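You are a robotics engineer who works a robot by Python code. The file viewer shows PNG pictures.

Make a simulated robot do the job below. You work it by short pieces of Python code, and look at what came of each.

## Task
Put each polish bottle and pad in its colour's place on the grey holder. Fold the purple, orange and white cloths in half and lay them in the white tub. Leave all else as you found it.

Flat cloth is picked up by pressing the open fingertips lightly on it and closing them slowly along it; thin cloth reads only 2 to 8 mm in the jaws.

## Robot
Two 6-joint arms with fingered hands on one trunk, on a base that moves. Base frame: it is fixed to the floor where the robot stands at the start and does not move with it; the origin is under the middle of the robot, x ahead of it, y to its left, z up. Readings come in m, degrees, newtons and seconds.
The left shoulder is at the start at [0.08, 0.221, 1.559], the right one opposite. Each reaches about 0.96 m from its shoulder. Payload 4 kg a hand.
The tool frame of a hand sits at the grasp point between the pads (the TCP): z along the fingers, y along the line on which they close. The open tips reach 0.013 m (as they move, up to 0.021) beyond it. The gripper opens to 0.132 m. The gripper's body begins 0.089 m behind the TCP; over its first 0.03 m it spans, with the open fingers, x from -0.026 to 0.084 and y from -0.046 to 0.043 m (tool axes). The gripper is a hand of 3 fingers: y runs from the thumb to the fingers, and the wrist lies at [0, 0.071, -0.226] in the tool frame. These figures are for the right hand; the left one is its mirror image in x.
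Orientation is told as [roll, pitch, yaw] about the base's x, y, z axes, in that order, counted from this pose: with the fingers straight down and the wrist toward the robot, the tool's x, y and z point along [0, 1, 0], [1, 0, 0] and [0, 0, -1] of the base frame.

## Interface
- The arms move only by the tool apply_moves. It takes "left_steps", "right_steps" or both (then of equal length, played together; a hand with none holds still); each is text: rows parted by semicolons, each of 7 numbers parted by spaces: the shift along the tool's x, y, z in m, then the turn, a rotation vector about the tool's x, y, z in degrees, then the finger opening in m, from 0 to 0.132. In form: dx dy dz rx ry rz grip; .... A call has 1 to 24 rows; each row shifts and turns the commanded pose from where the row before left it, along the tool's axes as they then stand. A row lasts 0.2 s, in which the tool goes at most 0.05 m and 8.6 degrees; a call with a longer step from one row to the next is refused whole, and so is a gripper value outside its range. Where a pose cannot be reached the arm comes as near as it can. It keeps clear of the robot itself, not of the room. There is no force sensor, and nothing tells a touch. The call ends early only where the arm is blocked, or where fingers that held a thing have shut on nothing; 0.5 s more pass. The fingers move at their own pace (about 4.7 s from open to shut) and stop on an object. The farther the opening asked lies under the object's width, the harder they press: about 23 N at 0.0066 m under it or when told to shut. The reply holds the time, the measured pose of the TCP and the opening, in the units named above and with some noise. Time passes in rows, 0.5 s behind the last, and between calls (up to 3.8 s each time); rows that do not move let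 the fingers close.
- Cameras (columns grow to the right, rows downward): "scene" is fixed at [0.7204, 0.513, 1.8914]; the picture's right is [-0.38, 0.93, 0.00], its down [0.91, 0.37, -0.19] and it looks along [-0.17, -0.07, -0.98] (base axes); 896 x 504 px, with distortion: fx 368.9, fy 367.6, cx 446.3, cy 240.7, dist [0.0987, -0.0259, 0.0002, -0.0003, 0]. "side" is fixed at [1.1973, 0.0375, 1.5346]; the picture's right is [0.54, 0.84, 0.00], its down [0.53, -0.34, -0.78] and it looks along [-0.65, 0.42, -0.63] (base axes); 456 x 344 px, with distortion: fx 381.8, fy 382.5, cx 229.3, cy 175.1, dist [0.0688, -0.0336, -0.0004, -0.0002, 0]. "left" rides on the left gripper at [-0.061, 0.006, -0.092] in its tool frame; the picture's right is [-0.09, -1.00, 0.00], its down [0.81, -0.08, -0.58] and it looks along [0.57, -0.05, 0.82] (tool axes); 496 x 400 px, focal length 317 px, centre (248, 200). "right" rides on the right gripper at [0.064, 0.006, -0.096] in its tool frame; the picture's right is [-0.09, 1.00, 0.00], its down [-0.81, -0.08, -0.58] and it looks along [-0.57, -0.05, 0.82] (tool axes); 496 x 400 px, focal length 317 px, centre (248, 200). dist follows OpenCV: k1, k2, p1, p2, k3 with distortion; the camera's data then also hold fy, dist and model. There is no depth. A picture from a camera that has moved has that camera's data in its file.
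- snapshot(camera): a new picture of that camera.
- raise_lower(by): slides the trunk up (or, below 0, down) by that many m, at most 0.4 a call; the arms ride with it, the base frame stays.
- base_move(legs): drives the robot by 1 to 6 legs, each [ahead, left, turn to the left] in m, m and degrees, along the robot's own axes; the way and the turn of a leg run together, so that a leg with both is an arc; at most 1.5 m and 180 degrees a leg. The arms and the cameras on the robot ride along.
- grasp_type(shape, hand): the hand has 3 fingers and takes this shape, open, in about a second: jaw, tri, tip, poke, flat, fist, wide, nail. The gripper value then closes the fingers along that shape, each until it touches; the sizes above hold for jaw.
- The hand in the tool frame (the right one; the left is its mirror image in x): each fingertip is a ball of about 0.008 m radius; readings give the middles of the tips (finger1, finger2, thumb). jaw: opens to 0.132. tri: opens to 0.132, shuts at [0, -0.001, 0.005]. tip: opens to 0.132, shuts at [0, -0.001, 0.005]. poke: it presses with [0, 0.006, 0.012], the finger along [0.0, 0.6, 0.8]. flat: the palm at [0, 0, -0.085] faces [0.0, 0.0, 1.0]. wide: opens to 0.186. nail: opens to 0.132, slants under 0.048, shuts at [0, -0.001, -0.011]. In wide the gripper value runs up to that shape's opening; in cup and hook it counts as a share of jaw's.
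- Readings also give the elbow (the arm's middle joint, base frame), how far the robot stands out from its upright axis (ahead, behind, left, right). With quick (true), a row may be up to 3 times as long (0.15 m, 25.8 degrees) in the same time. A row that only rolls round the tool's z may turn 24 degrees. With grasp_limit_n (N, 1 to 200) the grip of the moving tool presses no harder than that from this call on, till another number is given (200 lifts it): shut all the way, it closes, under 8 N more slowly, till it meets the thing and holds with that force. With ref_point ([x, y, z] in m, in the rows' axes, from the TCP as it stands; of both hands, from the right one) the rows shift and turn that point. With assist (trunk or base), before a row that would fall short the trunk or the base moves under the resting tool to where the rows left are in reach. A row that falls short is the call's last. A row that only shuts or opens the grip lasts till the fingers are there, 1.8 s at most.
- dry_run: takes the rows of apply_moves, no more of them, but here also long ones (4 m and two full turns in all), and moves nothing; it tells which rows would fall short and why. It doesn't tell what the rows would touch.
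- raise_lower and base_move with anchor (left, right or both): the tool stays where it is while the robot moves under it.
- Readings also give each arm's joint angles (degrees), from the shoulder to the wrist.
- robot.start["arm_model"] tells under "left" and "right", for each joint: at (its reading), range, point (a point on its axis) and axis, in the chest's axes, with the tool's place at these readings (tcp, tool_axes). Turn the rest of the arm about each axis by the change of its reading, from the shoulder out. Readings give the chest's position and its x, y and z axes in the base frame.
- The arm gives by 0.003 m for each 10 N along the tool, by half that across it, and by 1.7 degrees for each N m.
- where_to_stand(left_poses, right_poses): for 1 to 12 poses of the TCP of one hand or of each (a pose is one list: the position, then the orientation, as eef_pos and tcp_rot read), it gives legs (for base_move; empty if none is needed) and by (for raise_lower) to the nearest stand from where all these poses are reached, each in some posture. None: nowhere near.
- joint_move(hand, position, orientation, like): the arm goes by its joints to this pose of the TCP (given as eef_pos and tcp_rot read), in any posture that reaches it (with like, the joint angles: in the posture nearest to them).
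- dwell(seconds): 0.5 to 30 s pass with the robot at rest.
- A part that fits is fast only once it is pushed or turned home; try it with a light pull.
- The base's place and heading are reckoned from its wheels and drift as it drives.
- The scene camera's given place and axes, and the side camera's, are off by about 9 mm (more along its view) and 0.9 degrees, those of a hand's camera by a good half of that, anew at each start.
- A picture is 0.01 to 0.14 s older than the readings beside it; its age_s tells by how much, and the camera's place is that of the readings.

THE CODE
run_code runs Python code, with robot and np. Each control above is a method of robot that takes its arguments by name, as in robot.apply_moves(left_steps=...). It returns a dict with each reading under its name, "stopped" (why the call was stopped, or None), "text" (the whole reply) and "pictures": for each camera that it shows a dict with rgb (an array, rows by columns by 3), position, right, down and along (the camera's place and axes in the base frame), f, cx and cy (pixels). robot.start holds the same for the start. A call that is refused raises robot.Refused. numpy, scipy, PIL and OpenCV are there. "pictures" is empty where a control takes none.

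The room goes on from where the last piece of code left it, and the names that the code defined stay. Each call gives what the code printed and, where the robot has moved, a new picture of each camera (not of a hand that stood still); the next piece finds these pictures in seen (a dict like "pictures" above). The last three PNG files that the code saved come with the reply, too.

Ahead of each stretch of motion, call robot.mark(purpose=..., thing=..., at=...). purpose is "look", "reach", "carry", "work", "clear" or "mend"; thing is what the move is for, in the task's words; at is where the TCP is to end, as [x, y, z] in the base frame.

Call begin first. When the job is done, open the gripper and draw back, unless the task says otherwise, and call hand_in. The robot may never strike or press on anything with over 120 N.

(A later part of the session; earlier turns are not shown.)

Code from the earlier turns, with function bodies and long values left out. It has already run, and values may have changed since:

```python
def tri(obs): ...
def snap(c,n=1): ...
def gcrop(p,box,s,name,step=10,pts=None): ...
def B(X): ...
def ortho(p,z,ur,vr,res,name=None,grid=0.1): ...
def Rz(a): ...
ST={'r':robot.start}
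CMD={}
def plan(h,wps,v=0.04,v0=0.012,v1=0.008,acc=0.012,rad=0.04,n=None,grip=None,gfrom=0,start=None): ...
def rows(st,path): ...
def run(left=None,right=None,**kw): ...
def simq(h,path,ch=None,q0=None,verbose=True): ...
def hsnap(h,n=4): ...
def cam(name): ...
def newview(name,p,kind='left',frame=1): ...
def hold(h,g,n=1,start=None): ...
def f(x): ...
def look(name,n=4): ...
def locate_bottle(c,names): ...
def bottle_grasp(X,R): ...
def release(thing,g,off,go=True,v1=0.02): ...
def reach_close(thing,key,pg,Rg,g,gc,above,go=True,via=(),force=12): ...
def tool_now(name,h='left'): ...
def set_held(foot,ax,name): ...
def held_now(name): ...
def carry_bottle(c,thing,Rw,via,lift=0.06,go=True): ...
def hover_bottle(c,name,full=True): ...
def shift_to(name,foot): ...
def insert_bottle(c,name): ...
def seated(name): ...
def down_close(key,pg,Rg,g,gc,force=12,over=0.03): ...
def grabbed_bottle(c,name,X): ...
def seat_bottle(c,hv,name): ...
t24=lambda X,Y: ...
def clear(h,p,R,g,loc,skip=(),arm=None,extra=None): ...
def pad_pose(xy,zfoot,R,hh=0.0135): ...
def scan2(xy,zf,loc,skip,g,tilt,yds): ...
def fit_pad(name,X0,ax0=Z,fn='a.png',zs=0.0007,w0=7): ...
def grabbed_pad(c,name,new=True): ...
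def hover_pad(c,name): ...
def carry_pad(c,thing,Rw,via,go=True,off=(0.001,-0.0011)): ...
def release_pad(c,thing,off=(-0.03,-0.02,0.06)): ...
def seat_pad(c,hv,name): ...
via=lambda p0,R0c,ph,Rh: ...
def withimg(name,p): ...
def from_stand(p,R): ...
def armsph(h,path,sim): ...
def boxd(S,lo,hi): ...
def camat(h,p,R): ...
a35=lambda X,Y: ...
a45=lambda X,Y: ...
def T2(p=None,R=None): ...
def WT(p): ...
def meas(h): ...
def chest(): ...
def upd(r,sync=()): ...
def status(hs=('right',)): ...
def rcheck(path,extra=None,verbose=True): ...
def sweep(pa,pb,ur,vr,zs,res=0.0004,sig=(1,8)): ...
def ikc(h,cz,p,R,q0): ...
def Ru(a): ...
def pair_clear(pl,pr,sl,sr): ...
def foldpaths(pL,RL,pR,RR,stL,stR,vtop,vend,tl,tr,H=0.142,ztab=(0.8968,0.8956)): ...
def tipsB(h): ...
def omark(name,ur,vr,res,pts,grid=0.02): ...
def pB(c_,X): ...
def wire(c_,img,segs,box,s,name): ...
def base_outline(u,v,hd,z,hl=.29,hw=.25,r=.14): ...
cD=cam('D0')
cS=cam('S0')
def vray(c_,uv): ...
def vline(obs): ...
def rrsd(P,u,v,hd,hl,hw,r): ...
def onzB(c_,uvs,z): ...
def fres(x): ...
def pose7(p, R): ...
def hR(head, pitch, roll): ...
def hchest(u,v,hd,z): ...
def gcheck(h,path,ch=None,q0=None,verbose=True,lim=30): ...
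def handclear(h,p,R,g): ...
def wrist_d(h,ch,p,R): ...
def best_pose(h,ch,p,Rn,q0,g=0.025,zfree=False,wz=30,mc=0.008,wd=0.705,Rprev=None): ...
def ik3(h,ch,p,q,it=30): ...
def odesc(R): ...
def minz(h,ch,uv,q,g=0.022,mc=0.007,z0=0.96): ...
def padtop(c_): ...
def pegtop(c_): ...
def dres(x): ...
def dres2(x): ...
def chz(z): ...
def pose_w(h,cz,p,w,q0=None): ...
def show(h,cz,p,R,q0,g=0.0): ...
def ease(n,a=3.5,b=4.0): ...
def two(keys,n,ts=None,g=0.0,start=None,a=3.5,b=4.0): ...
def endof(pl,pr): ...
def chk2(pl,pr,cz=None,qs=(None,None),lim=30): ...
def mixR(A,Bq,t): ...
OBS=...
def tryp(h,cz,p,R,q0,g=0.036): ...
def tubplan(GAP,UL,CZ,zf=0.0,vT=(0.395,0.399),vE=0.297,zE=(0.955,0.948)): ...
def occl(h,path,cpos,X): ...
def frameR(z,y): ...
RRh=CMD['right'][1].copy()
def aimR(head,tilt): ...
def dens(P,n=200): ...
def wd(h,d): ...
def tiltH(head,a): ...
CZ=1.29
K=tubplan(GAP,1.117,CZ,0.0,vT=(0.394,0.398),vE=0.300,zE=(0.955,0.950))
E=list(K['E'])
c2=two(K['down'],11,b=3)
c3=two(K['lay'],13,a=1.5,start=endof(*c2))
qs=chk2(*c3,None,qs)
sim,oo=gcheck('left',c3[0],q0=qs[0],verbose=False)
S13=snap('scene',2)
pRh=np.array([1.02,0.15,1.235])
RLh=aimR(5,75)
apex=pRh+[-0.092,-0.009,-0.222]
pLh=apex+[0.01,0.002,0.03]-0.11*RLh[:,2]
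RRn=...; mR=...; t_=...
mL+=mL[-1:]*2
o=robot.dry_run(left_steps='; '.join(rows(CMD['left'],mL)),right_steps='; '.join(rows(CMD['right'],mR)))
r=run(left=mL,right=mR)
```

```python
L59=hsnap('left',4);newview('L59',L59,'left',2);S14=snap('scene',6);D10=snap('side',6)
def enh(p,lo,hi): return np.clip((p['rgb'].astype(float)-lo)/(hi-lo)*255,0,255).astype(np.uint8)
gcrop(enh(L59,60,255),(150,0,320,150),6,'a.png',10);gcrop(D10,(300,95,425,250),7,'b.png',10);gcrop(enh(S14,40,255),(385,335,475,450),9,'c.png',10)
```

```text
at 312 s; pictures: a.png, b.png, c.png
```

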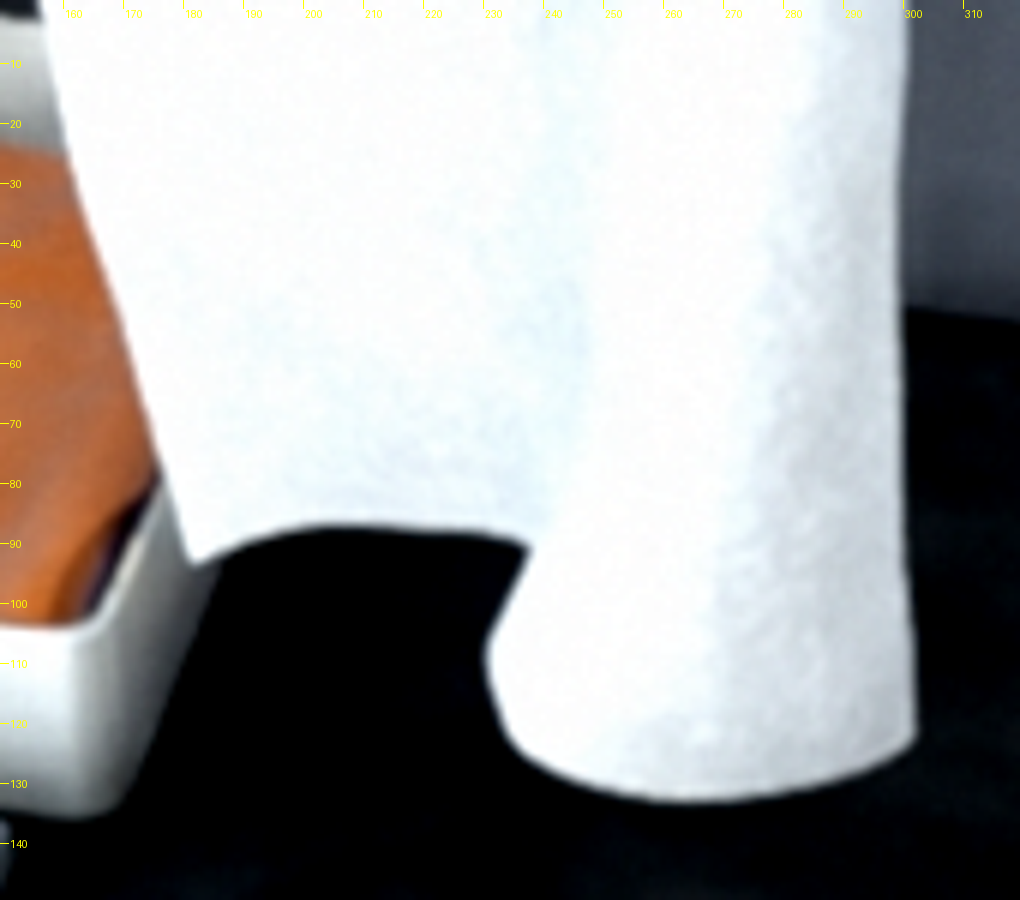

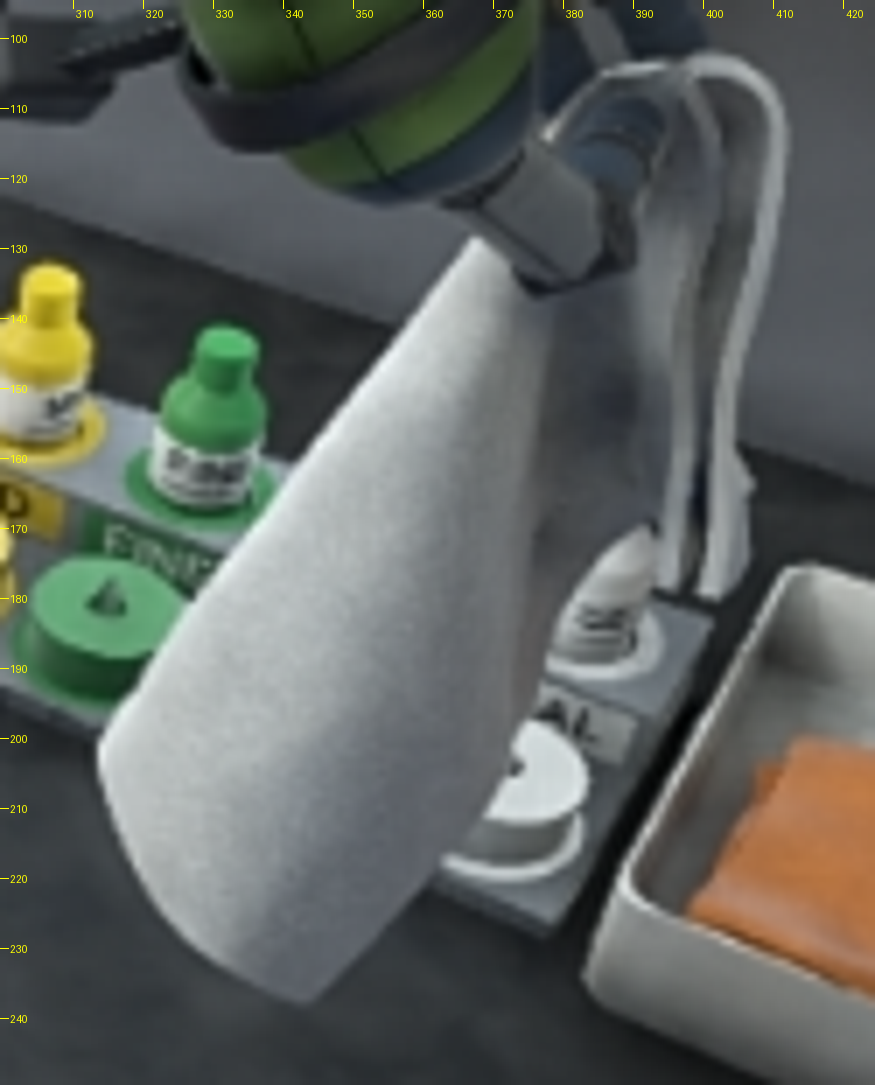

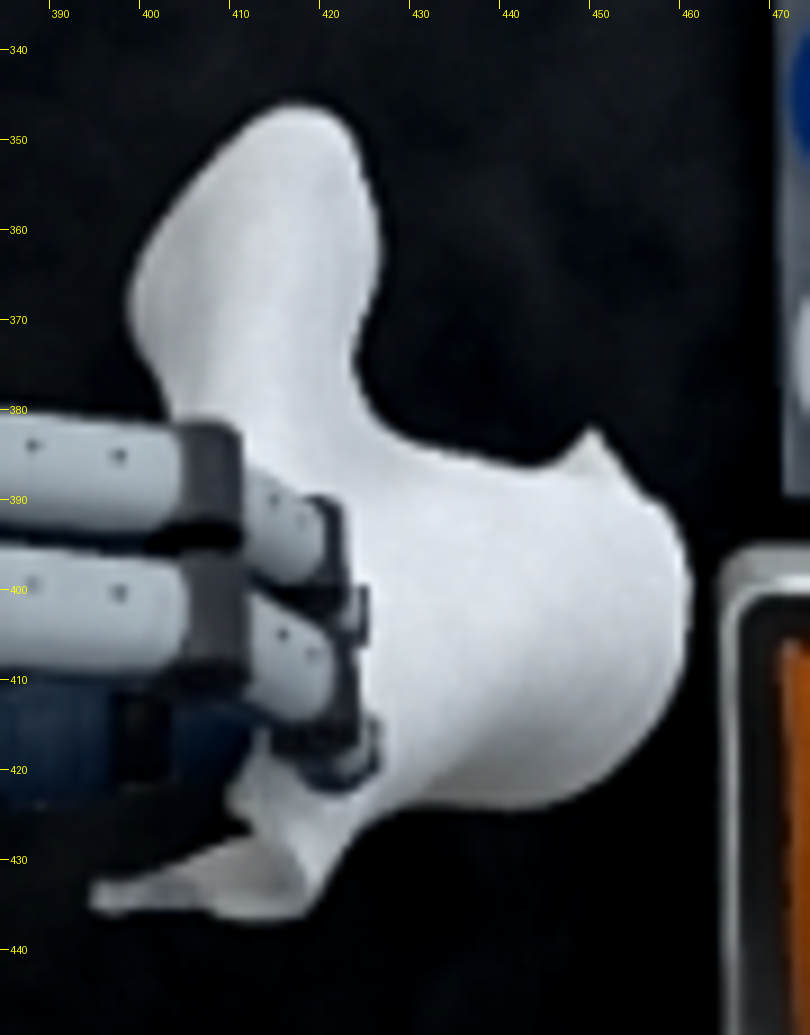

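```python
cl=cam('L59');pin=meas('right')[0]
X,e=tri([(cl,(181.5,93.5)),(cS,(450.3,382))]);print('far corner',B(X),e,np.linalg.norm(B(X)-pin))
o_,d_=vray(cD,(343,238))
for rr in(0.26,0.27,0.28):
    b_=d_@(o_-pin);t_=-b_+np.sqrt(b_*b_-((o_-pin)@(o_-pin)-rr*rr));Xn=o_+d_*t_;print('near corner',rr,Xn.round(3),pB(cS,Xn).round(1),pB(cl,Xn).round(1))
eS=dens([(403,380),(400.5,374),(398.7,368),(401,362),(405,356),(410,350),(414,347),(418,346.2),(422,348),(425,354),(426.8,362),(425.5,369),(423.7,375),(426,381),(432,384.3),(440,386),(446,386),(450.3,382)],400)
eL=[(302,122),(296,126.5),(286,130.5),(275,132.7),(263,133.2),(250,131.5),(241,128),(235,123),(232,116),(230.3,108),(232.5,101),(237.5,91.5),(225,88),(205,87),(190,90)]
for uv in eL:
    o=[(tri([(cl,uv),(cS,s_)]),s_) for s_ in eS[::2]]
    er=np.array([x[0][1].sum() for x in o]);loc=[i for i in range(len(er)) if er[i]<=er[max(0,i-4):i+5].min() and er[i]<0.007]
    print(uv,[(B(o[i][0][0]).round(3).tolist(),round(float(np.linalg.norm(B(o[i][0][0])-pin)),3),pB(cD,B(o[i][0][0]))[0].round().tolist()) for i in loc])
```

```text
far corner [1.0173 0.2105 0.9845] [0.0004 0.0004] 0.25875079459564326
near corner 0.26 [1.018 0.105 0.98 ] [[404.3 381.7]] [[286.5 113.1]]
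near corner 0.27 [1.016 0.116 0.968] [[409.6 379.7]] [[273.9 122.5]]
near corner 0.28 [1.013 0.126 0.957] [[414.4 377.9]] [[262.6 131. ]]
(302, 122) [([0.985, 0.092, 0.995], 0.25, [325.0, 229.0])]
(296, 126.5) [([1.0, 0.095, 0.978], 0.264, [332.0, 238.0]), ([0.972, 0.098, 0.999], 0.247, [320.0, 223.0])]
(286, 130.5) [([1.018, 0.1, 0.959], 0.281, [340.0, 247.0]), ([0.959, 0.107, 1.003], 0.244, [316.0, 215.0])]
(275, 132.7) [([0.948, 0.116, 1.007], 0.242, [314.0, 209.0])]
(263, 133.2) [([0.94, 0.126, 1.011], 0.239, [313.0, 203.0])]
(250, 131.5) [([0.937, 0.136, 1.013], 0.238, [314.0, 199.0])]
(241, 128) [([0.939, 0.143, 1.014], 0.236, [316.0, 197.0]), ([1.005, 0.148, 0.963], 0.273, [344.0, 227.0]), ([1.012, 0.148, 0.958], 0.278, [347.0, 230.0])]
(235, 123) [([0.944, 0.148, 1.014], 0.234, [319.0, 196.0]), ([0.99, 0.153, 0.979], 0.258, [339.0, 217.0]), ([1.022, 0.156, 0.955], 0.281, [353.0, 231.0])]
(232, 116) [([0.951, 0.152, 1.015], 0.231, [324.0, 197.0]), ([0.983, 0.155, 0.992], 0.247, [337.0, 210.0]), ([1.024, 0.16, 0.962], 0.274, [355.0, 228.0])]
(230.3, 108) [([0.958, 0.154, 1.017], 0.227, [328.0, 196.0]), ([0.977, 0.157, 1.004], 0.236, [336.0, 204.0]), ([1.022, 0.162, 0.973], 0.264, [356.0, 223.0])]
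(232.5, 101) [([0.948, 0.152, 1.031], 0.218, [323.0, 190.0]), ([0.982, 0.156, 1.008], 0.231, [338.0, 204.0]), ([1.02, 0.16, 0.983], 0.253, [356.0, 220.0])]
(237.5, 91.5) [([0.939, 0.148, 1.044], 0.208, [319.0, 184.0]), ([0.99, 0.153, 1.013], 0.225, [342.0, 205.0]), ([1.013, 0.155, 0.999], 0.237, [353.0, 214.0])]
(225, 88) [([0.965, 0.159, 1.03], 0.213, [333.0, 192.0]), ([1.02, 0.168, 0.996], 0.241, [359.0, 213.0])]
(205, 87) [([1.025, 0.189, 0.991], 0.248, [364.0, 210.0])]
(190, 90) [([1.024, 0.204, 0.985], 0.257, [366.0, 207.0])]
at 312 s; pictures: none, as the robot has not moved
```

```python
RRn=CMD['right'][1].copy();RRy=Rz(40)@RRn;pRy=np.array([0.992,0.172,1.24])
RLg=aimR(0,78);tips=pRy+Rz(40)@np.array([-0.054,-0.006,-0.203]);print(tips)
yR=plan('right',[(pRy,RRy)],v=0.022,v0=0.008,v1=0.004,acc=0.004,n=14,grip=0.0)
yL=plan('left',[(tips-0.075*RLg[:,2],RLg)],n=14,grip=0.072)
qs=chk2(yL,yR);chk2([(tips-0.005*RLg[:,2],RLg,0.072)],yR[-1:],None,qs)
o=robot.dry_run(left_steps='; '.join(rows(CMD['left'],yL)),right_steps='; '.join(rows(CMD['right'],yR)));print(o['text'][:200])
```

```text
[0.9545 0.1327 1.037 ]
left rows 14 max err 0.0000 qmin [ -9.   4.  65.  78. -98.  -7.] qmax [ -4.  12.  80.  79. -96.   2.] max dq 1.8 end [ -9.  12.  65.  79. -96.  -7.]
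   {}
right rows 14 max err 0.0000 qmin [  -9.    7.  121.  -30. -104.  -78.] qmax [  3.  10. 125.  -1. -94. -41.] max dq 4.1 end [  3.  10. 121.  -1. -94. -78.]
   {}
   pair (np.float64(176.8), 13) step [0.006, 0.004]
left rows 1 max err 0.0000 qmin [-16.  21.  49.  81. -89. -12.] qmax [-16.  21.  49.  81. -89. -12.] max dq 0 end [-16.  21.  49.  81. -89. -12.]
   {}
right rows 1 max err 0.0000 qmin [  3.  10. 121.  -1. -94. -78.] qmax [  3.  10. 121.  -1. -94. -78.] max dq 0 end [  3.  10. 121.  -1. -94. -78.]
   {}
   pair (np.float64(133.9), 0) step 
every row is in reach
left fingertips at the last pose, as now bent (base frame): [[0.737, 0.507, 1.063], [0.732, 0.505, 1.04], [0.771, 0.416, 1.052]]
right fingertips at the last pose, as now bent (b
at 312 s; pictures: scene, side
```

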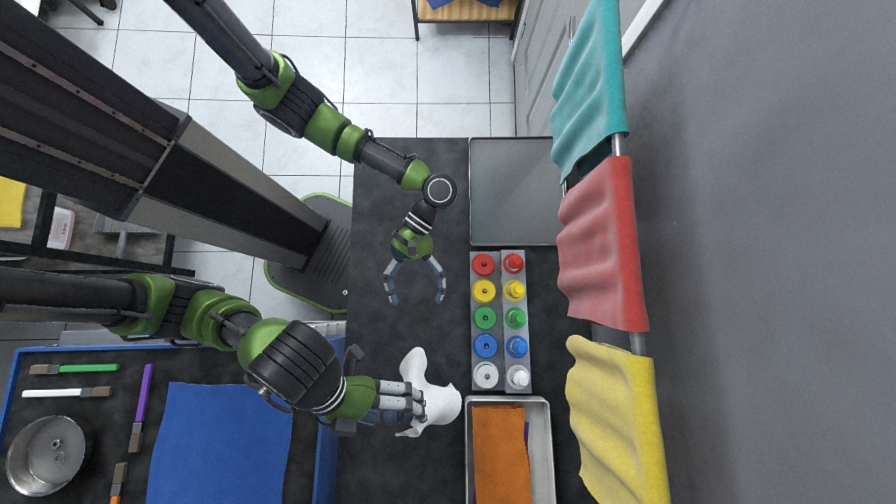

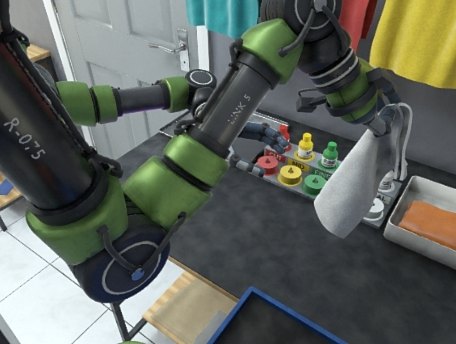

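```python
robot.mark(purpose='mend',thing='white cloth',at=WT(tips))
r=run(left=yL,right=yR);print(r['right_fingertips'])
L60=hsnap('left',3);newview('L60',L60,'left',2);S15=snap('scene',4)
EDG=np.array([(1.017,0.2105,0.9845),(1.024,0.204,0.985),(1.025,0.189,0.991),(1.020,0.168,0.996),(1.013,0.155,0.999),(0.995,0.152,1.004),(0.977,0.157,1.006),(0.958,0.154,1.012),(0.944,0.148,1.014),(0.939,0.143,1.014),(0.937,0.136,1.013),(0.940,0.126,1.011),(0.948,0.116,1.007),(0.959,0.107,1.003),(0.972,0.098,0.999),(0.985,0.092,0.995),(1.002,0.096,0.986),(1.017,0.108,0.977)])
E2=(EDG-pin)@Rz(40).T+meas('right')[0];midp=(np.array([0.949,0.151,1.013])-pin)@Rz(40).T+meas('right')[0];print(midp)
wire(cam('L60'),enh(L60,60,255),[(E2,(255,0,0)),([midp,midp+[0,0,0.01]],(0,0,255))],(120,0,380,260),3.5,'a.png')
wire(cS,enh(S15,40,255),[(E2,(255,0,0)),([midp,midp+[-0.01,0,0]],(0,0,255))],(375,300,480,430),7,'b.png')
```

```text
left tcp [0.88   0.1314 1.0526] err mm [-1.1 -1.3  0. ] rot err [-0.2   0.3   0.19] grip 0.0725 q [-8.8, 10.9, 0.0, 67.0, 79.1, -96.2, -5.4]
right tcp [0.9926 0.1715 1.2404] err mm [ 0.6 -0.5  0.4] rot err [ 0.01  0.1  -0.1 ] grip 0.0 q [3.2, 9.6, 0.0, 121.7, -0.7, -94.2, -78.5]
t 315.2 stopped None chest [ 0.6009 -0.3267  1.5716]
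[[0.0116, 0.0112, 0.0071], [-0.0114, 0.011, 0.0075], [0.0002, -0.0065, 0.0027]]
[0.9374 0.1276 1.0175]
at 316 s; pictures: scene, right, left, side, a.png, b.png
```

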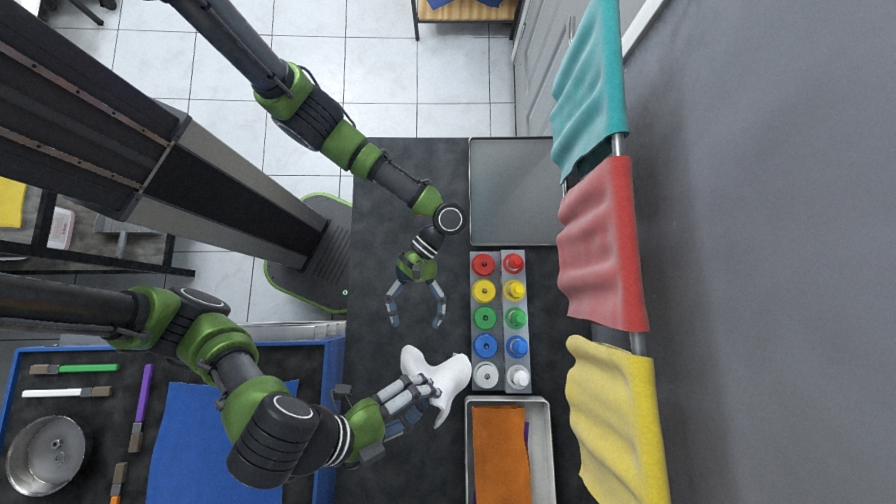

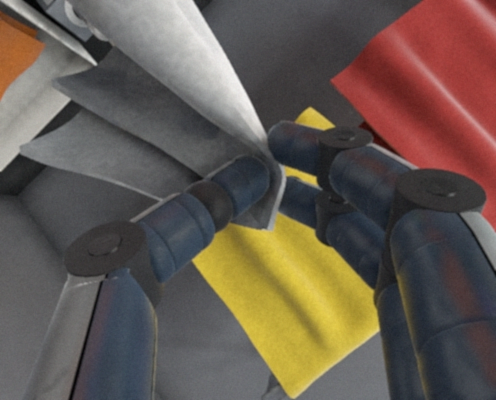

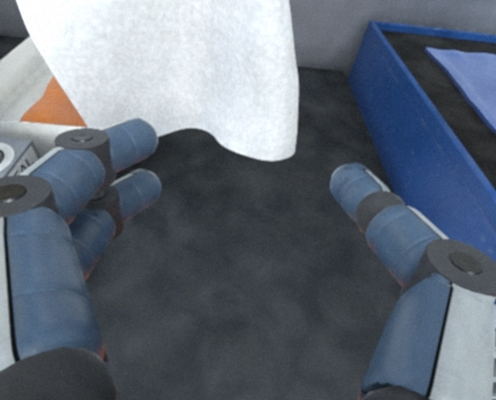

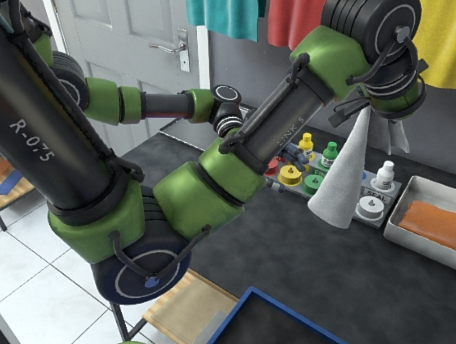

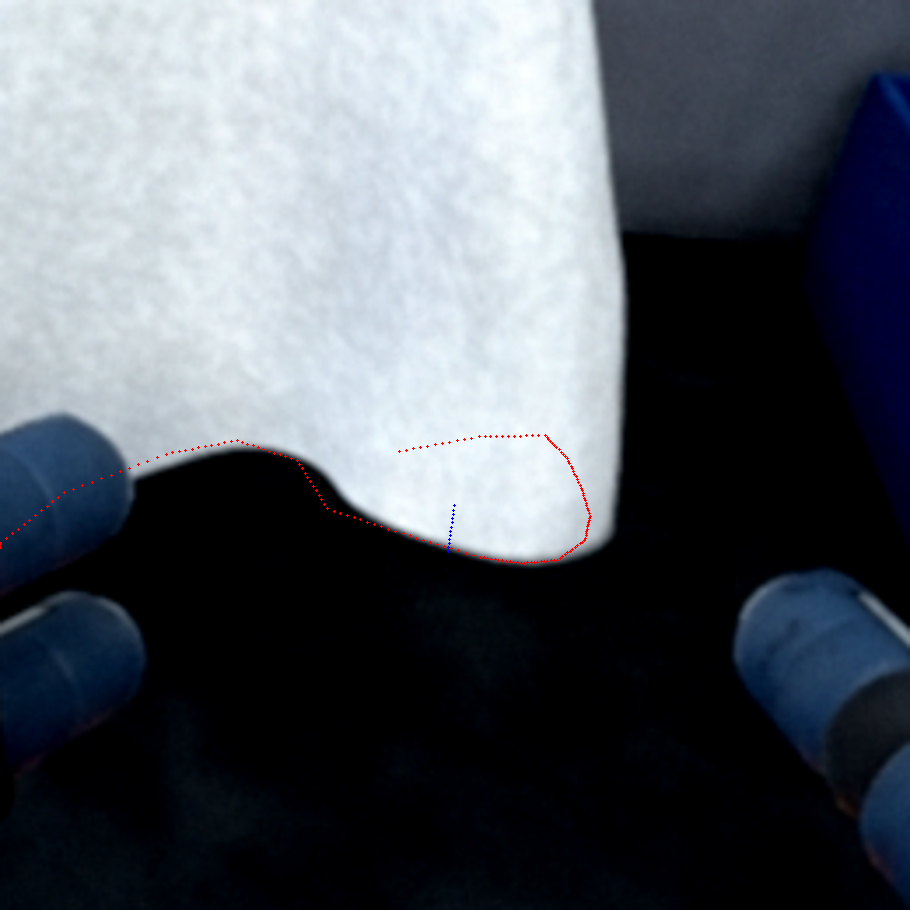

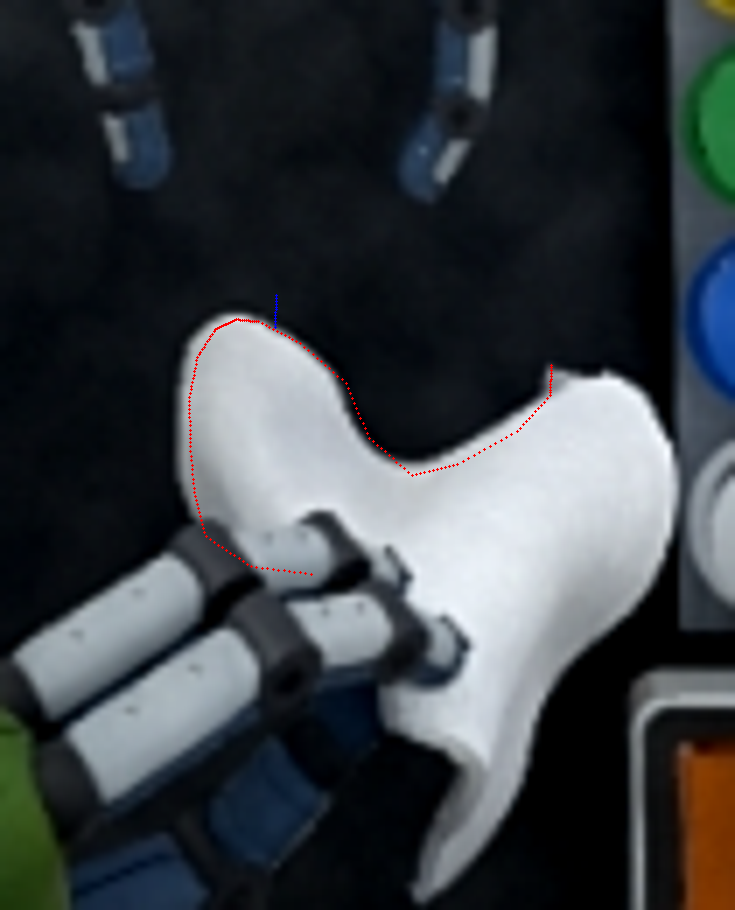

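```python
tips=np.array([0.966,0.1325,1.038]);pLg=tips-0.005*RLg[:,2]
gL=plan('left',[(pLg,RLg)],v=0.022,v1=0.005,acc=0.008,grip=0.072)
chk2(gL,hold('right',0.0,len(gL)))
r=run(left=gL+hold('left',0.0,3,start=gL[-1]));print(r['left_fingertips'],r['right_fingertips'])
```

```text
left rows 6 max err 0.0000 qmin [-17.  13.  47.  79. -95. -13.] qmax [-10.  23.  63.  81. -88.  -7.] max dq 4.5 end [-17.  23.  47.  81. -88. -13.]
   {}
right rows 6 max err 0.0000 qmin [  3.  10. 121.  -1. -94. -78.] qmax [  3.  10. 121.  -1. -94. -78.] max dq 0.0 end [  3.  10. 121.  -1. -94. -78.]
   {}
   pair (np.float64(125.1), 5) step [0.021, 0.0]
left tcp [0.9598 0.131  1.0391] err mm [-1.3 -1.5  0.1] rot err [-0.2   0.3   0.19] grip 0.0 q [-16.9, 21.1, 0.0, 50.0, 81.1, -87.3, -10.8]
t 321.1 stopped None chest [ 0.6012 -0.3266  1.5716]
[[-0.0119, 0.0061, 0.0058], [0.0114, 0.0065, 0.0067], [-0.0004, -0.009, 0.0048]] [[0.0116, 0.0112, 0.0071], [-0.0114, 0.011, 0.0075], [0.0002, -0.0065, 0.0027]]
at 321 s; pictures: scene, left, side
```

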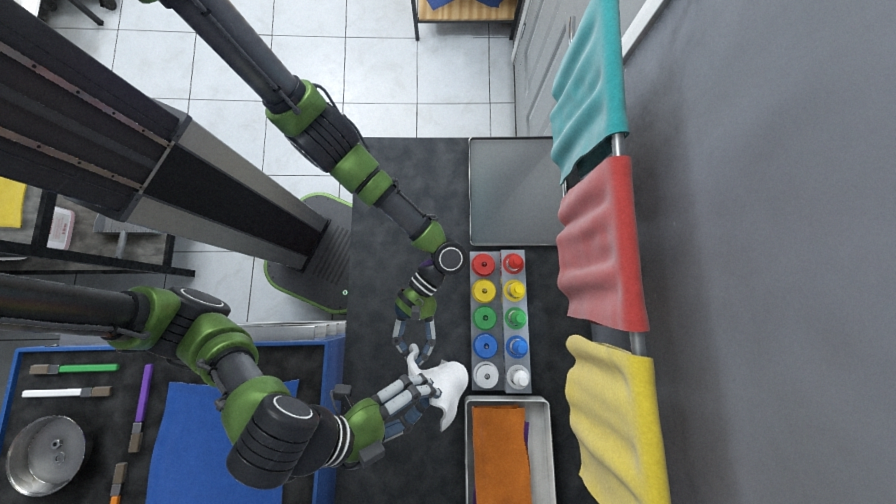

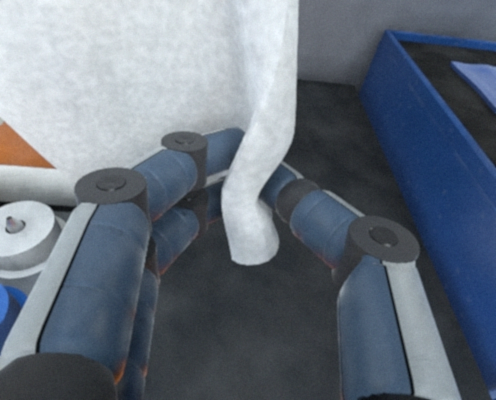

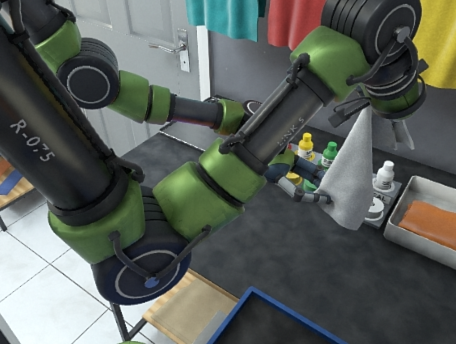

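```python
print(np.linalg.norm(CMD['left'][0]-CMD['right'][0]))
GAP=0.199;K=tubplan(GAP,1.119,CZ,0.0,vT=(0.392,0.398),vE=0.300,zE=(0.951,0.950))
mm=np.array([1.04,0.18,1.145]);hv=np.array([GAP/2,0,0]);RR0=CMD['right'][1]
m0=(CMD['left'][0]+CMD['right'][0])/2;e45=np.array([np.cos(np.radians(40)),0.1,np.sin(np.radians(40))]);e45*=GAP/2/np.linalg.norm(e45)
RRt=mixR(RRn,K['A'][3],.6)
lv=two([((m0+mm)/2-e45,mixR(RLg,K['A'][1],.3),(m0+mm)/2+e45,mixR(RR0,RRt,.55)),(mm-hv,mixR(RLg,K['A'][1],.7),mm+hv,RRt)],15,ts=[0,.5,1])
qs=chk2(*lv)
o=robot.dry_run(left_steps='; '.join(rows(CMD['left'],lv[0])),right_steps='; '.join(rows(CMD['right'],lv[1])));print(o['text'][:100])
assert o['text'].startswith('every row')
robot.mark(purpose='mend',thing='white cloth',at=WT(mm+hv))
r=run(left=lv[0],right=lv[1]);print(r['left_fingertips'],r['right_fingertips'])
gcrop(enh(r['pictures']['scene'],40,255),(400,310,480,490),6,'a.png',10)
```

```text
0.20712215420070088
A [-34.  60.  68.  12. -92.  45.] tilt 66 zhead 50 xhead 157 xel -33 [ 16.  54.  80.  -3. -99. -30.] tilt 72 zhead 67 xhead 164 xel -19 1.4631680239304743e-06 1.53420081149058e-06
T [-31.  65.  31.   4. -55.  48.] tilt 71 zhead 64 xhead 167 xel -32 [ 12.  60.  40.  -6. -59. -38.] tilt 73 zhead 76 xhead 175 xel -29 2.8060433502799235e-06 8.128647508517691e-07
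E [-32.  63.  31.  24. -68.  63.] tilt 47 zhead 57 xhead -166 xel -38 [ 10.  53.  50. -33. -79. -53.] tilt 45 zhead 62 xhead -156 xel -38 0.006164310190659987 1.5050170653639234e-06
left rows 15 max err 0.0000 qmin [-25.   9.  48.  37. -87. -12.] qmax [-16.  22.  98.  81. -77.  29.] max dq 6.0 end [-25.  10.  98.  37. -77.  29.]
   {}
right rows 15 max err 0.0000 qmin [  3.   8. 103. -14. -93. -78.] qmax [  7.  10. 121.  -1. -79. -29.] max dq 4.3 end [  6.   8. 103. -14. -79. -29.]
   {}
   pair (np.float64(87.9), 14) step [0.013, 0.018]
every row is in reach
left fingertips at the last pose, as now bent (base frame): [[0.792, 0.535, 1.
left tcp [0.9399 0.1784 1.1446] err mm [-0.6 -1.6 -0.4] rot err [ 0.   -0.07  0.06] grip 0.0 q [-25.2, 9.2, 0.0, 99.3, 36.5, -76.9, 29.2]
right tcp [1.1392 0.1787 1.1454] err mm [-0.3 -1.3  0.4] rot err [-0.04 -0.08  0.15] grip 0.0 q [6.7, 7.3, 0.0, 104.2, -13.8, -79.3, -29.5]
t 325.3 stopped None chest [ 0.6012 -0.3272  1.5716]
[[-0.0117, 0.007, 0.006], [0.0114, 0.0065, 0.0067], [0.0004, -0.0073, 0.0053]] [[0.0122, 0.0082, 0.0058], [-0.0123, 0.0096, 0.0063], [0.0002, -0.0065, 0.0027]]
Traceback (most recent call last):
  File "code142", line 12, in <module>
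    gcrop(enh(r['pictures']['scene'],40,255),(400,310,480,490),6,'a.png',10)
              ~~~~~~~~~~~~~^^^^^^^^^
KeyError: 'scene'
at 326 s; pictures: scene, right, left, side
```

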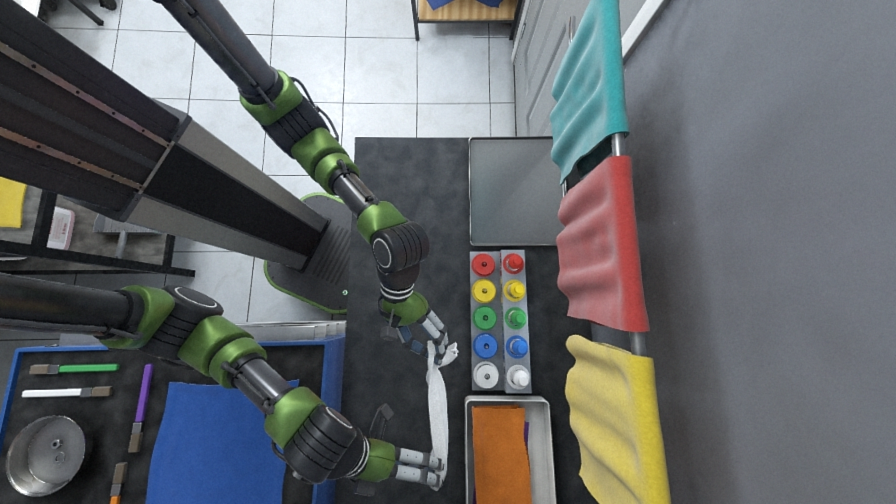

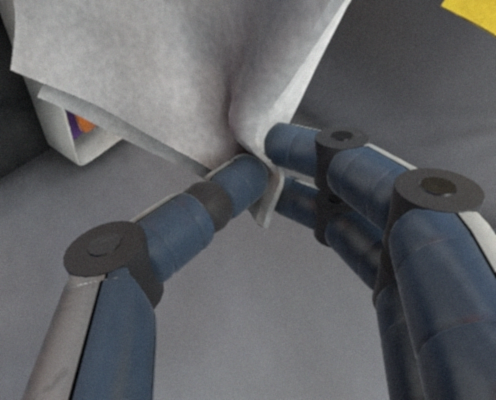

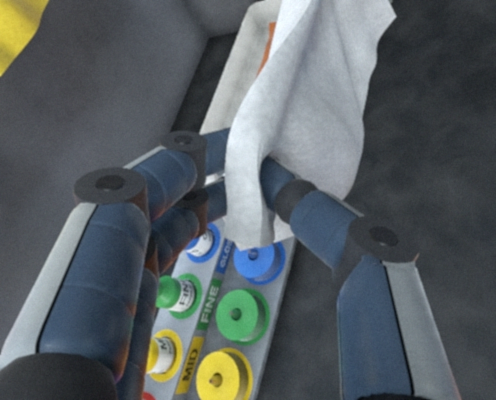

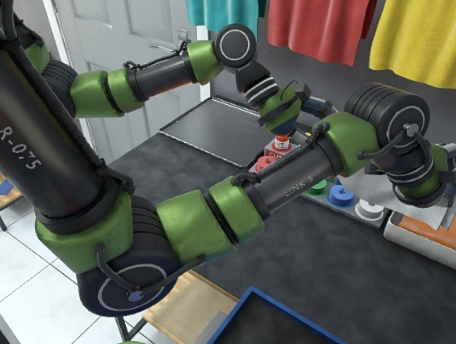

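```python
K=tubplan(GAP,1.114,1.29,0.003,vT=(0.394,0.398),vE=0.299,zE=(0.951,0.949))
E=list(K['E']);E[0]=E[0]+[0,0.011,0];K['lay'][2]=tuple(E)
k1=list(K['lay'][1]);k1[0]=k1[0]+[0,0.008,0];K['lay'][1]=tuple(k1)
k0=list(K['lay'][0]);k0[0]=k0[0]+[0,0.003,-0.006];K['lay'][0]=tuple(k0)
c1=two([K['A']],10);qs=chk2(*c1)
for z in(1.45,CZ): qs=chk2(c1[0][-1:],c1[1][-1:],z,qs)
c2=two(K['down'],11,b=3,start=endof(*c1));qs=chk2(*c2,CZ,qs)
c3=two(K['lay'],13,a=1.5,start=endof(*c2));qs=chk2(*c3,CZ,qs)
robot.mark(purpose='carry',thing='white cloth',at=WT(E[2]))
r=run(left=c1[0],right=c1[1]);print(r['left_fingertips'],r['right_fingertips'])
assert not r['stopped']
r=robot.raise_lower(by=round(float(CZ-0.001-chest()[0][2]),4),anchor='both');ST['r']=r;status(('left','right'));print(r['left_fingertips'],r['right_fingertips'])
assert not r['stopped']
o=robot.dry_run(left_steps='; '.join(rows(CMD['left'],c2[0]+c3[0])),right_steps='; '.join(rows(CMD['right'],c2[1]+c3[1])));print(o['text'][:100])
assert o['text'].startswith('every row')
# both hands must still have the cloth
assert r['left_fingertips'][0][1]>0.0045 and r['right_fingertips'][0][1]>0.005
r=run(left=c2[0]+c3[0],right=c2[1]+c3[1]);print(r['left_fingertips'],r['right_fingertips'])
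```

```text
A [-34.  59.  70.  12. -92.  45.] tilt 67 zhead 51 xhead 156 xel -33 [ 16.  54.  81.  -3. -99. -30.] tilt 72 zhead 68 xhead 164 xel -19 1.2383181784819833e-06 1.5582543543859925e-06
T [-31.  62.  36.   4. -55.  48.] tilt 73 zhead 64 xhead 166 xel -34 [ 12.  58.  43.  -6. -59. -38.] tilt 75 zhead 76 xhead 175 xel -29 3.314233457795258e-06 4.441363339844098e-06
E [-32.  62.  33.  24. -68.  63.] tilt 44 zhead 59 xhead -165 xel -34 [ 10.  51.  52. -33. -79. -53.] tilt 46 zhead 62 xhead -156 xel -39 5.457176808249482e-05 1.2686092878083773e-06
left rows 10 max err 0.0000 qmin [-34.  11.  52.  14. -77.  29.] qmax [-25.  43.  97.  36. -59.  37.] max dq 7.6 end [-34.  43.  52.  14. -59.  37.]
   {}
right rows 10 max err 0.0000 qmin [  7.   9.  64. -14. -79. -29.] qmax [ 16.  36. 102.  -3. -64. -28.] max dq 6.2 end [ 16.  36.  64.  -3. -64. -28.]
   {}
   pair (np.float64(60.0), 9) step [0.03, 0.03]
left rows 1 max err 0.0000 qmin [-34.  47.  66.  12. -76.  41.] qmax [-34.  47.  66.  12. -76.  41.] max dq 0 end [-34.  47.  66.  12. -76.  41.]
   {}
right rows 1 max err 0.0000 qmin [ 16.  41.  76.  -3. -82. -29.] qmax [ 16.  41.  76.  -3. -82. -29.] max dq 0 end [ 16.  41.  76.  -3. -82. -29.]
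   {}
   pair (np.float64(60.1), 0) step 
left rows 1 max err 0.0000 qmin [-34.  59.  70.  12. -92.  45.] qmax [-34.  59.  70.  12. -92.  45.] max dq 0 end [-34.  59.  70.  12. -92.  45.]
   {}
right rows 1 max err 0.0000 qmin [ 16.  54.  81.  -3. -99. -30.] qmax [ 16.  54.  81.  -3. -99. -30.] max dq 0 end [ 16.  54.  81.  -3. -99. -30.]
   {}
   pair (np.float64(60.2), 0) step 
left rows 11 max err 0.0000 qmin [-34.  58.  36.   4. -91.  45.] qmax [-31.  62.  70.  12. -55.  48.] max dq 5.3 end [-31.  62.  36.   4. -55.  48.]
   {}
right rows 11 max err 0.0000 qmin [ 12.  53.  43.  -6. -98. -38.] qmax [ 16.  58.  80.  -3. -59. -30.] max dq 5.7 end [ 12.  58.  43.  -6. -59. -38.]
   {}
   pair (np.float64(54.0), 10) step [0.022, 0.022]
left rows 13 max err 0.0000 qmin [-31.  62.  25.   5. -65.  48.] qmax [-31.  66.  35.  25. -54.  61.] max dq 2.4 end [-31.  65.  27.  25. -65.  61.]
   {'tubL': (20.6, 12), 'tubN': (13.6, 12)}
right rows 13 max err 0.0000 qmin [ 10.  51.  43. -33. -79. -53.] qmax [ 12.  58.  52.  -7. -59. -38.] max dq 2.9 end [ 10.  51.  52. -33. -79. -53.]
   {'cab': (21.6, 12), 'tubN': (9.4, 12)}
   pair (np.float64(19.9), 12) step [0.013, 0.014]
left tcp [1.1079 0.2837 1.1794] err mm [-0.1 -1.3 -0.6] rot err [0.01 0.09 0.01] grip 0.0 q [-34.5, 41.9, 0.0, 55.1, 13.4, -59.9, 38.0]
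right tcp [1.308  0.2841 1.1811] err mm [ 1.  -0.9  1.1] rot err [-0.06 -0.1   0.15] grip 0.0 q [16.5, 35.0, 0.0, 66.5, -2.9, -65.6, -28.8]
t 329.0 stopped None chest [ 0.6032 -0.3258  1.5716]
[[-0.0117, 0.007, 0.006], [0.0114, 0.0065, 0.0067], [0.0004, -0.0073, 0.0053]] [[0.0122, 0.0082, 0.0058], [-0.0123, 0.0096, 0.0063], [0.0002, -0.0065, 0.0027]]
left tcp [1.1083 0.2834 1.1801] err mm [ 0.3 -1.6  0.1] rot err [0.01 0.09 0.01] grip 0.0 q [-34.6, 58.6, 0.0, 72.5, 11.6, -93.1, 45.5]
right tcp [1.3084 0.2837 1.1815] err mm [ 1.4 -1.3  1.5] rot err [-0.04 -0.14  0.16] grip 0.0 q [16.5, 53.4, 0.0, 82.7, -2.7, -100.2, -30.5]
t 333.9 stopped None chest [ 0.603  -0.3263  1.2903]
[[-0.0117, 0.007, 0.006], [0.0114, 0.0065, 0.0067], [0.0004, -0.0073, 0.0053]] [[0.0122, 0.0082, 0.0058], [-0.0123, 0.0096, 0.0063], [0.0002, -0.0065, 0.0027]]
every row is in reach
left fingertips at the last pose, as now bent (base frame): [[0.895, 0.729, 0.
left tcp [1.115  0.3097 0.9499] err mm [ 1.  -0.3 -1.1] rot err [0.39 0.18 0.15] grip 0.0 q [-32.0, 62.5, 0.0, 32.7, 23.6, -67.6, 62.6]
right tcp [1.3135 0.2991 0.9503] err mm [1.5 0.1 1.3] rot err [ 0.15  0.16 -0.1 ] grip 0.0 q [10.0, 50.4, 0.0, 55.1, -32.5, -80.2, -53.9]
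t 339.2 stopped None chest [ 0.6028 -0.3259  1.2902]
[[-0.0117, 0.007, 0.006], [0.0114, 0.0065, 0.0067], [0.0006, -0.0081, 0.0032]] [[0.0122, 0.0082, 0.0058], [-0.0118, 0.0092, 0.0059], [-0.0003, -0.0062, 0.0046]]
at 339 s; pictures: scene, right, left, side
```

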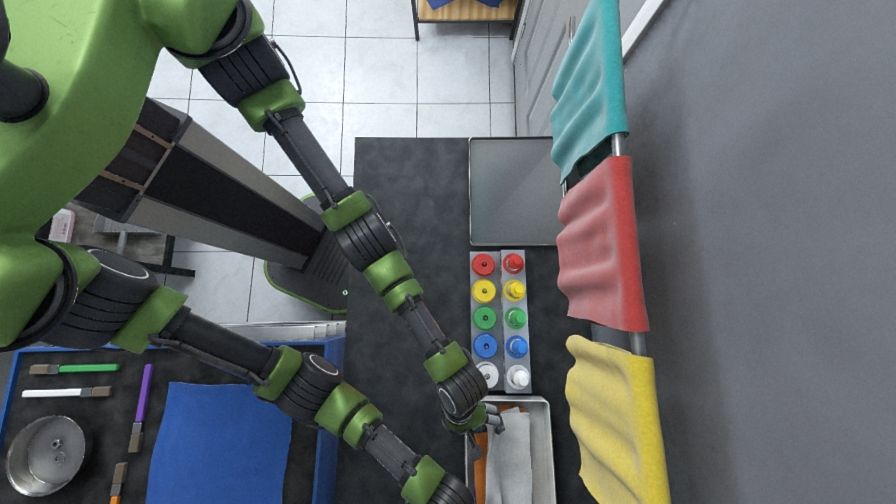

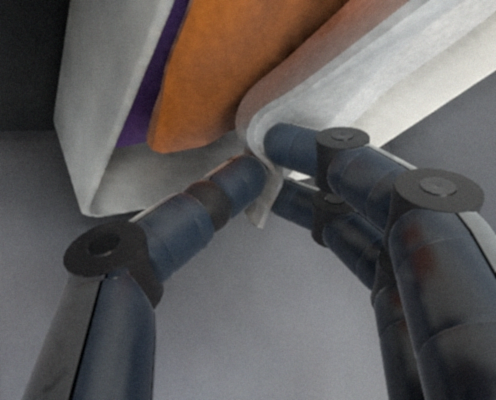

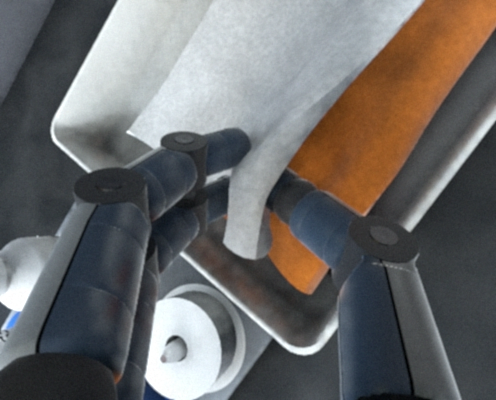

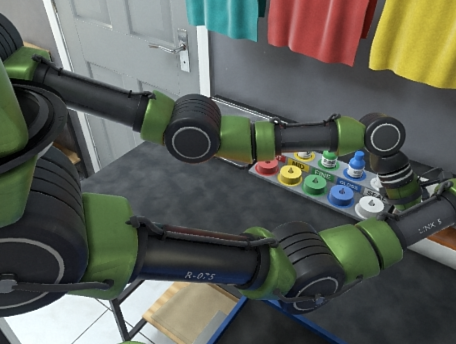

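```python
oL=[(CMD['left'][0]+[0,-0.0006*(i+1),0.0012*(i+1)],CMD['left'][1],0.034) for i in range(6)]
oR=[(CMD['right'][0]+[0,0,0.0013*(i+1)],CMD['right'][1],0.034) for i in range(6)]
wL=plan('left',[(oL[-1][0]+[-0.007,-0.03,0.038],oL[-1][1])],v=0.012,v0=0.006,acc=0.004,n=7,grip=0.04,start=oL[-1])
wR=plan('right',[(oR[-1][0]+[-0.004,-0.022,0.036],tiltH(60,-4)@oR[-1][1])],v=0.012,v0=0.006,acc=0.004,n=7,grip=0.04,start=oR[-1])
chk2(oL+wL,oR+wR)
sim,oo=gcheck('right',oR+wR,verbose=False);sim,ol=gcheck('left',oL+wL,verbose=False)
assert oo['cab'][0]>6 and oo['tubN'][0]>5 and ol['tubN'][0]>5
robot.mark(purpose='clear',thing='white cloth',at=WT(wR[-1][0]))
r=run(left=oL+wL,right=oR+wR)
```

```text
left rows 13 max err 0.0000 qmin [-33.  57.  30.  22. -79.  62.] qmax [-31.  64.  51.  25. -67.  69.] max dq 3.8 end [-33.  57.  51.  22. -79.  69.]
   {'tubL': (19.1, 0), 'tubN': (6.9, 0)}
right rows 13 max err 0.0000 qmin [ 10.  51.  53. -33. -89. -60.] qmax [ 10.  52.  61. -32. -80. -53.] max dq 1.9 end [ 10.  52.  61. -32. -89. -60.]
   {'cab': (19.2, 0), 'tubR': (25.2, 0), 'tubN': (3.8, 0)}
   pair (np.float64(18.4), 5) step [0.01, 0.009]
Traceback (most recent call last):
  File "code144", line 7, in <module>
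    assert oo['cab'][0]>6 and oo['tubN'][0]>5 and ol['tubN'][0]>5
           ^^^^^^^^^^^^^^^^^^^^^^^^^^^^^^^^^^^^^^^^^^^^^^^^^^^^^^
AssertionError
at 339 s; pictures: none, as the robot has not moved
```

```python
real=lambda P:[(p,R,min(g,0.0056*(i+1))) for i,(p,R,g) in enumerate(P)]
sim,oo=gcheck('right',real(oR+wR));sim,ol=gcheck('left',real(oL+wL))
assert oo['cab'][0]>6 and oo['tubN'][0]>5 and ol['tubN'][0]>5
robot.mark(purpose='clear',thing='white cloth',at=WT(wR[-1][0]))
r=run(left=oL+wL,right=oR+wR)
```

```text
right rows 13 max err 0.0000 qmin [ 10.  51.  53. -33. -89. -60.] qmax [ 10.  52.  61. -32. -80. -53.] max dq 1.9 end [ 10.  52.  61. -32. -89. -60.]
   {'cab': (19.2, 0), 'tubR': (27.6, 6), 'tubN': (9.3, 1)}
left rows 13 max err 0.0000 qmin [-33.  57.  30.  22. -79.  62.] qmax [-31.  64.  51.  25. -67.  69.] max dq 3.8 end [-33.  57.  51.  22. -79.  69.]
   {'tubL': (20.9, 0), 'tubN': (11.1, 5)}
left tcp [1.106  0.2754 0.9967] err mm [-1.  -1.   0.5] rot err [0.36 0.05 0.11] grip 0.04 q [-33.9, 56.1, 0.0, 53.4, 21.2, -80.0, 70.1]
right tcp [1.3083 0.2763 0.9937] err mm [ 0.3 -0.7  0.9] rot err [ 0.1   0.11 -0.08] grip 0.0409 q [10.7, 51.1, 0.0, 62.7, -32.0, -90.3, -61.1]
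t 343.3 stopped None chest [ 0.6027 -0.3262  1.2902]
at 343 s; pictures: scene, right, left, side
```

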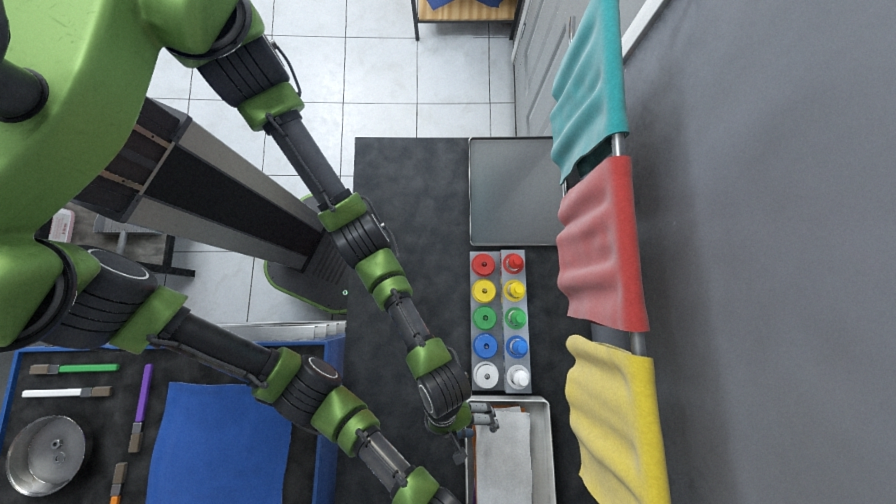

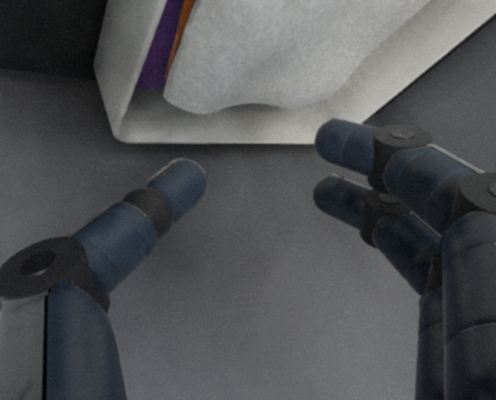

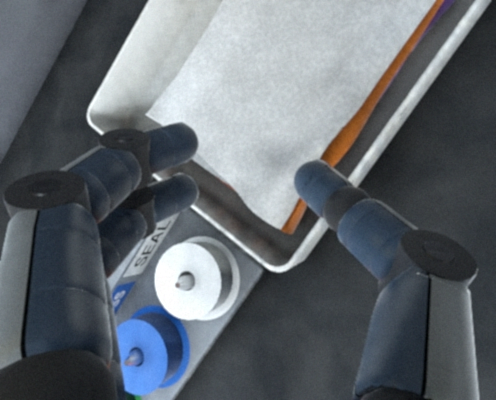

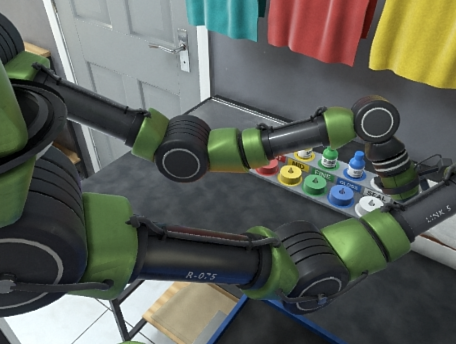

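```python
L61=hsnap('left',3);newview('L61',L61,'left',2);R20=hsnap('right',3);newview('R20',R20,'right',2)
robot.mark(purpose='clear',thing='white cloth',at=WT(CMD['right'][0]+[0,0,0.25]))
r=robot.raise_lower(by=0.25);upd(r,('left','right'));status(('left','right'))
L62=hsnap('left',4);newview('L62',L62,'left',2)
ortho(cam('L62'),0.905,(1.03,1.40),(0.2,0.47),0.0004,'a.png',0.02)
gcrop(R20,(80,0,496,170),2.6,'b.png',20);gcrop(L61,(80,0,496,280),2.6,'c.png',20)
```

```text
left tcp [1.1061 0.2754 1.2456] err mm [0. 0. 0.] rot err [0. 0. 0.] grip 0.04 q [-33.9, 56.0, 0.0, 53.6, 21.2, -80.1, 70.1]
right tcp [1.3084 0.2761 1.2426] err mm [0. 0. 0.] rot err [0. 0. 0.] grip 0.0409 q [10.7, 51.0, 0.0, 63.0, -32.0, -90.4, -61.2]
t 346.8 stopped None chest [ 0.6032 -0.3258  1.5388]
at 347 s; pictures: scene, right, left, side, a.png, b.png, c.png
```

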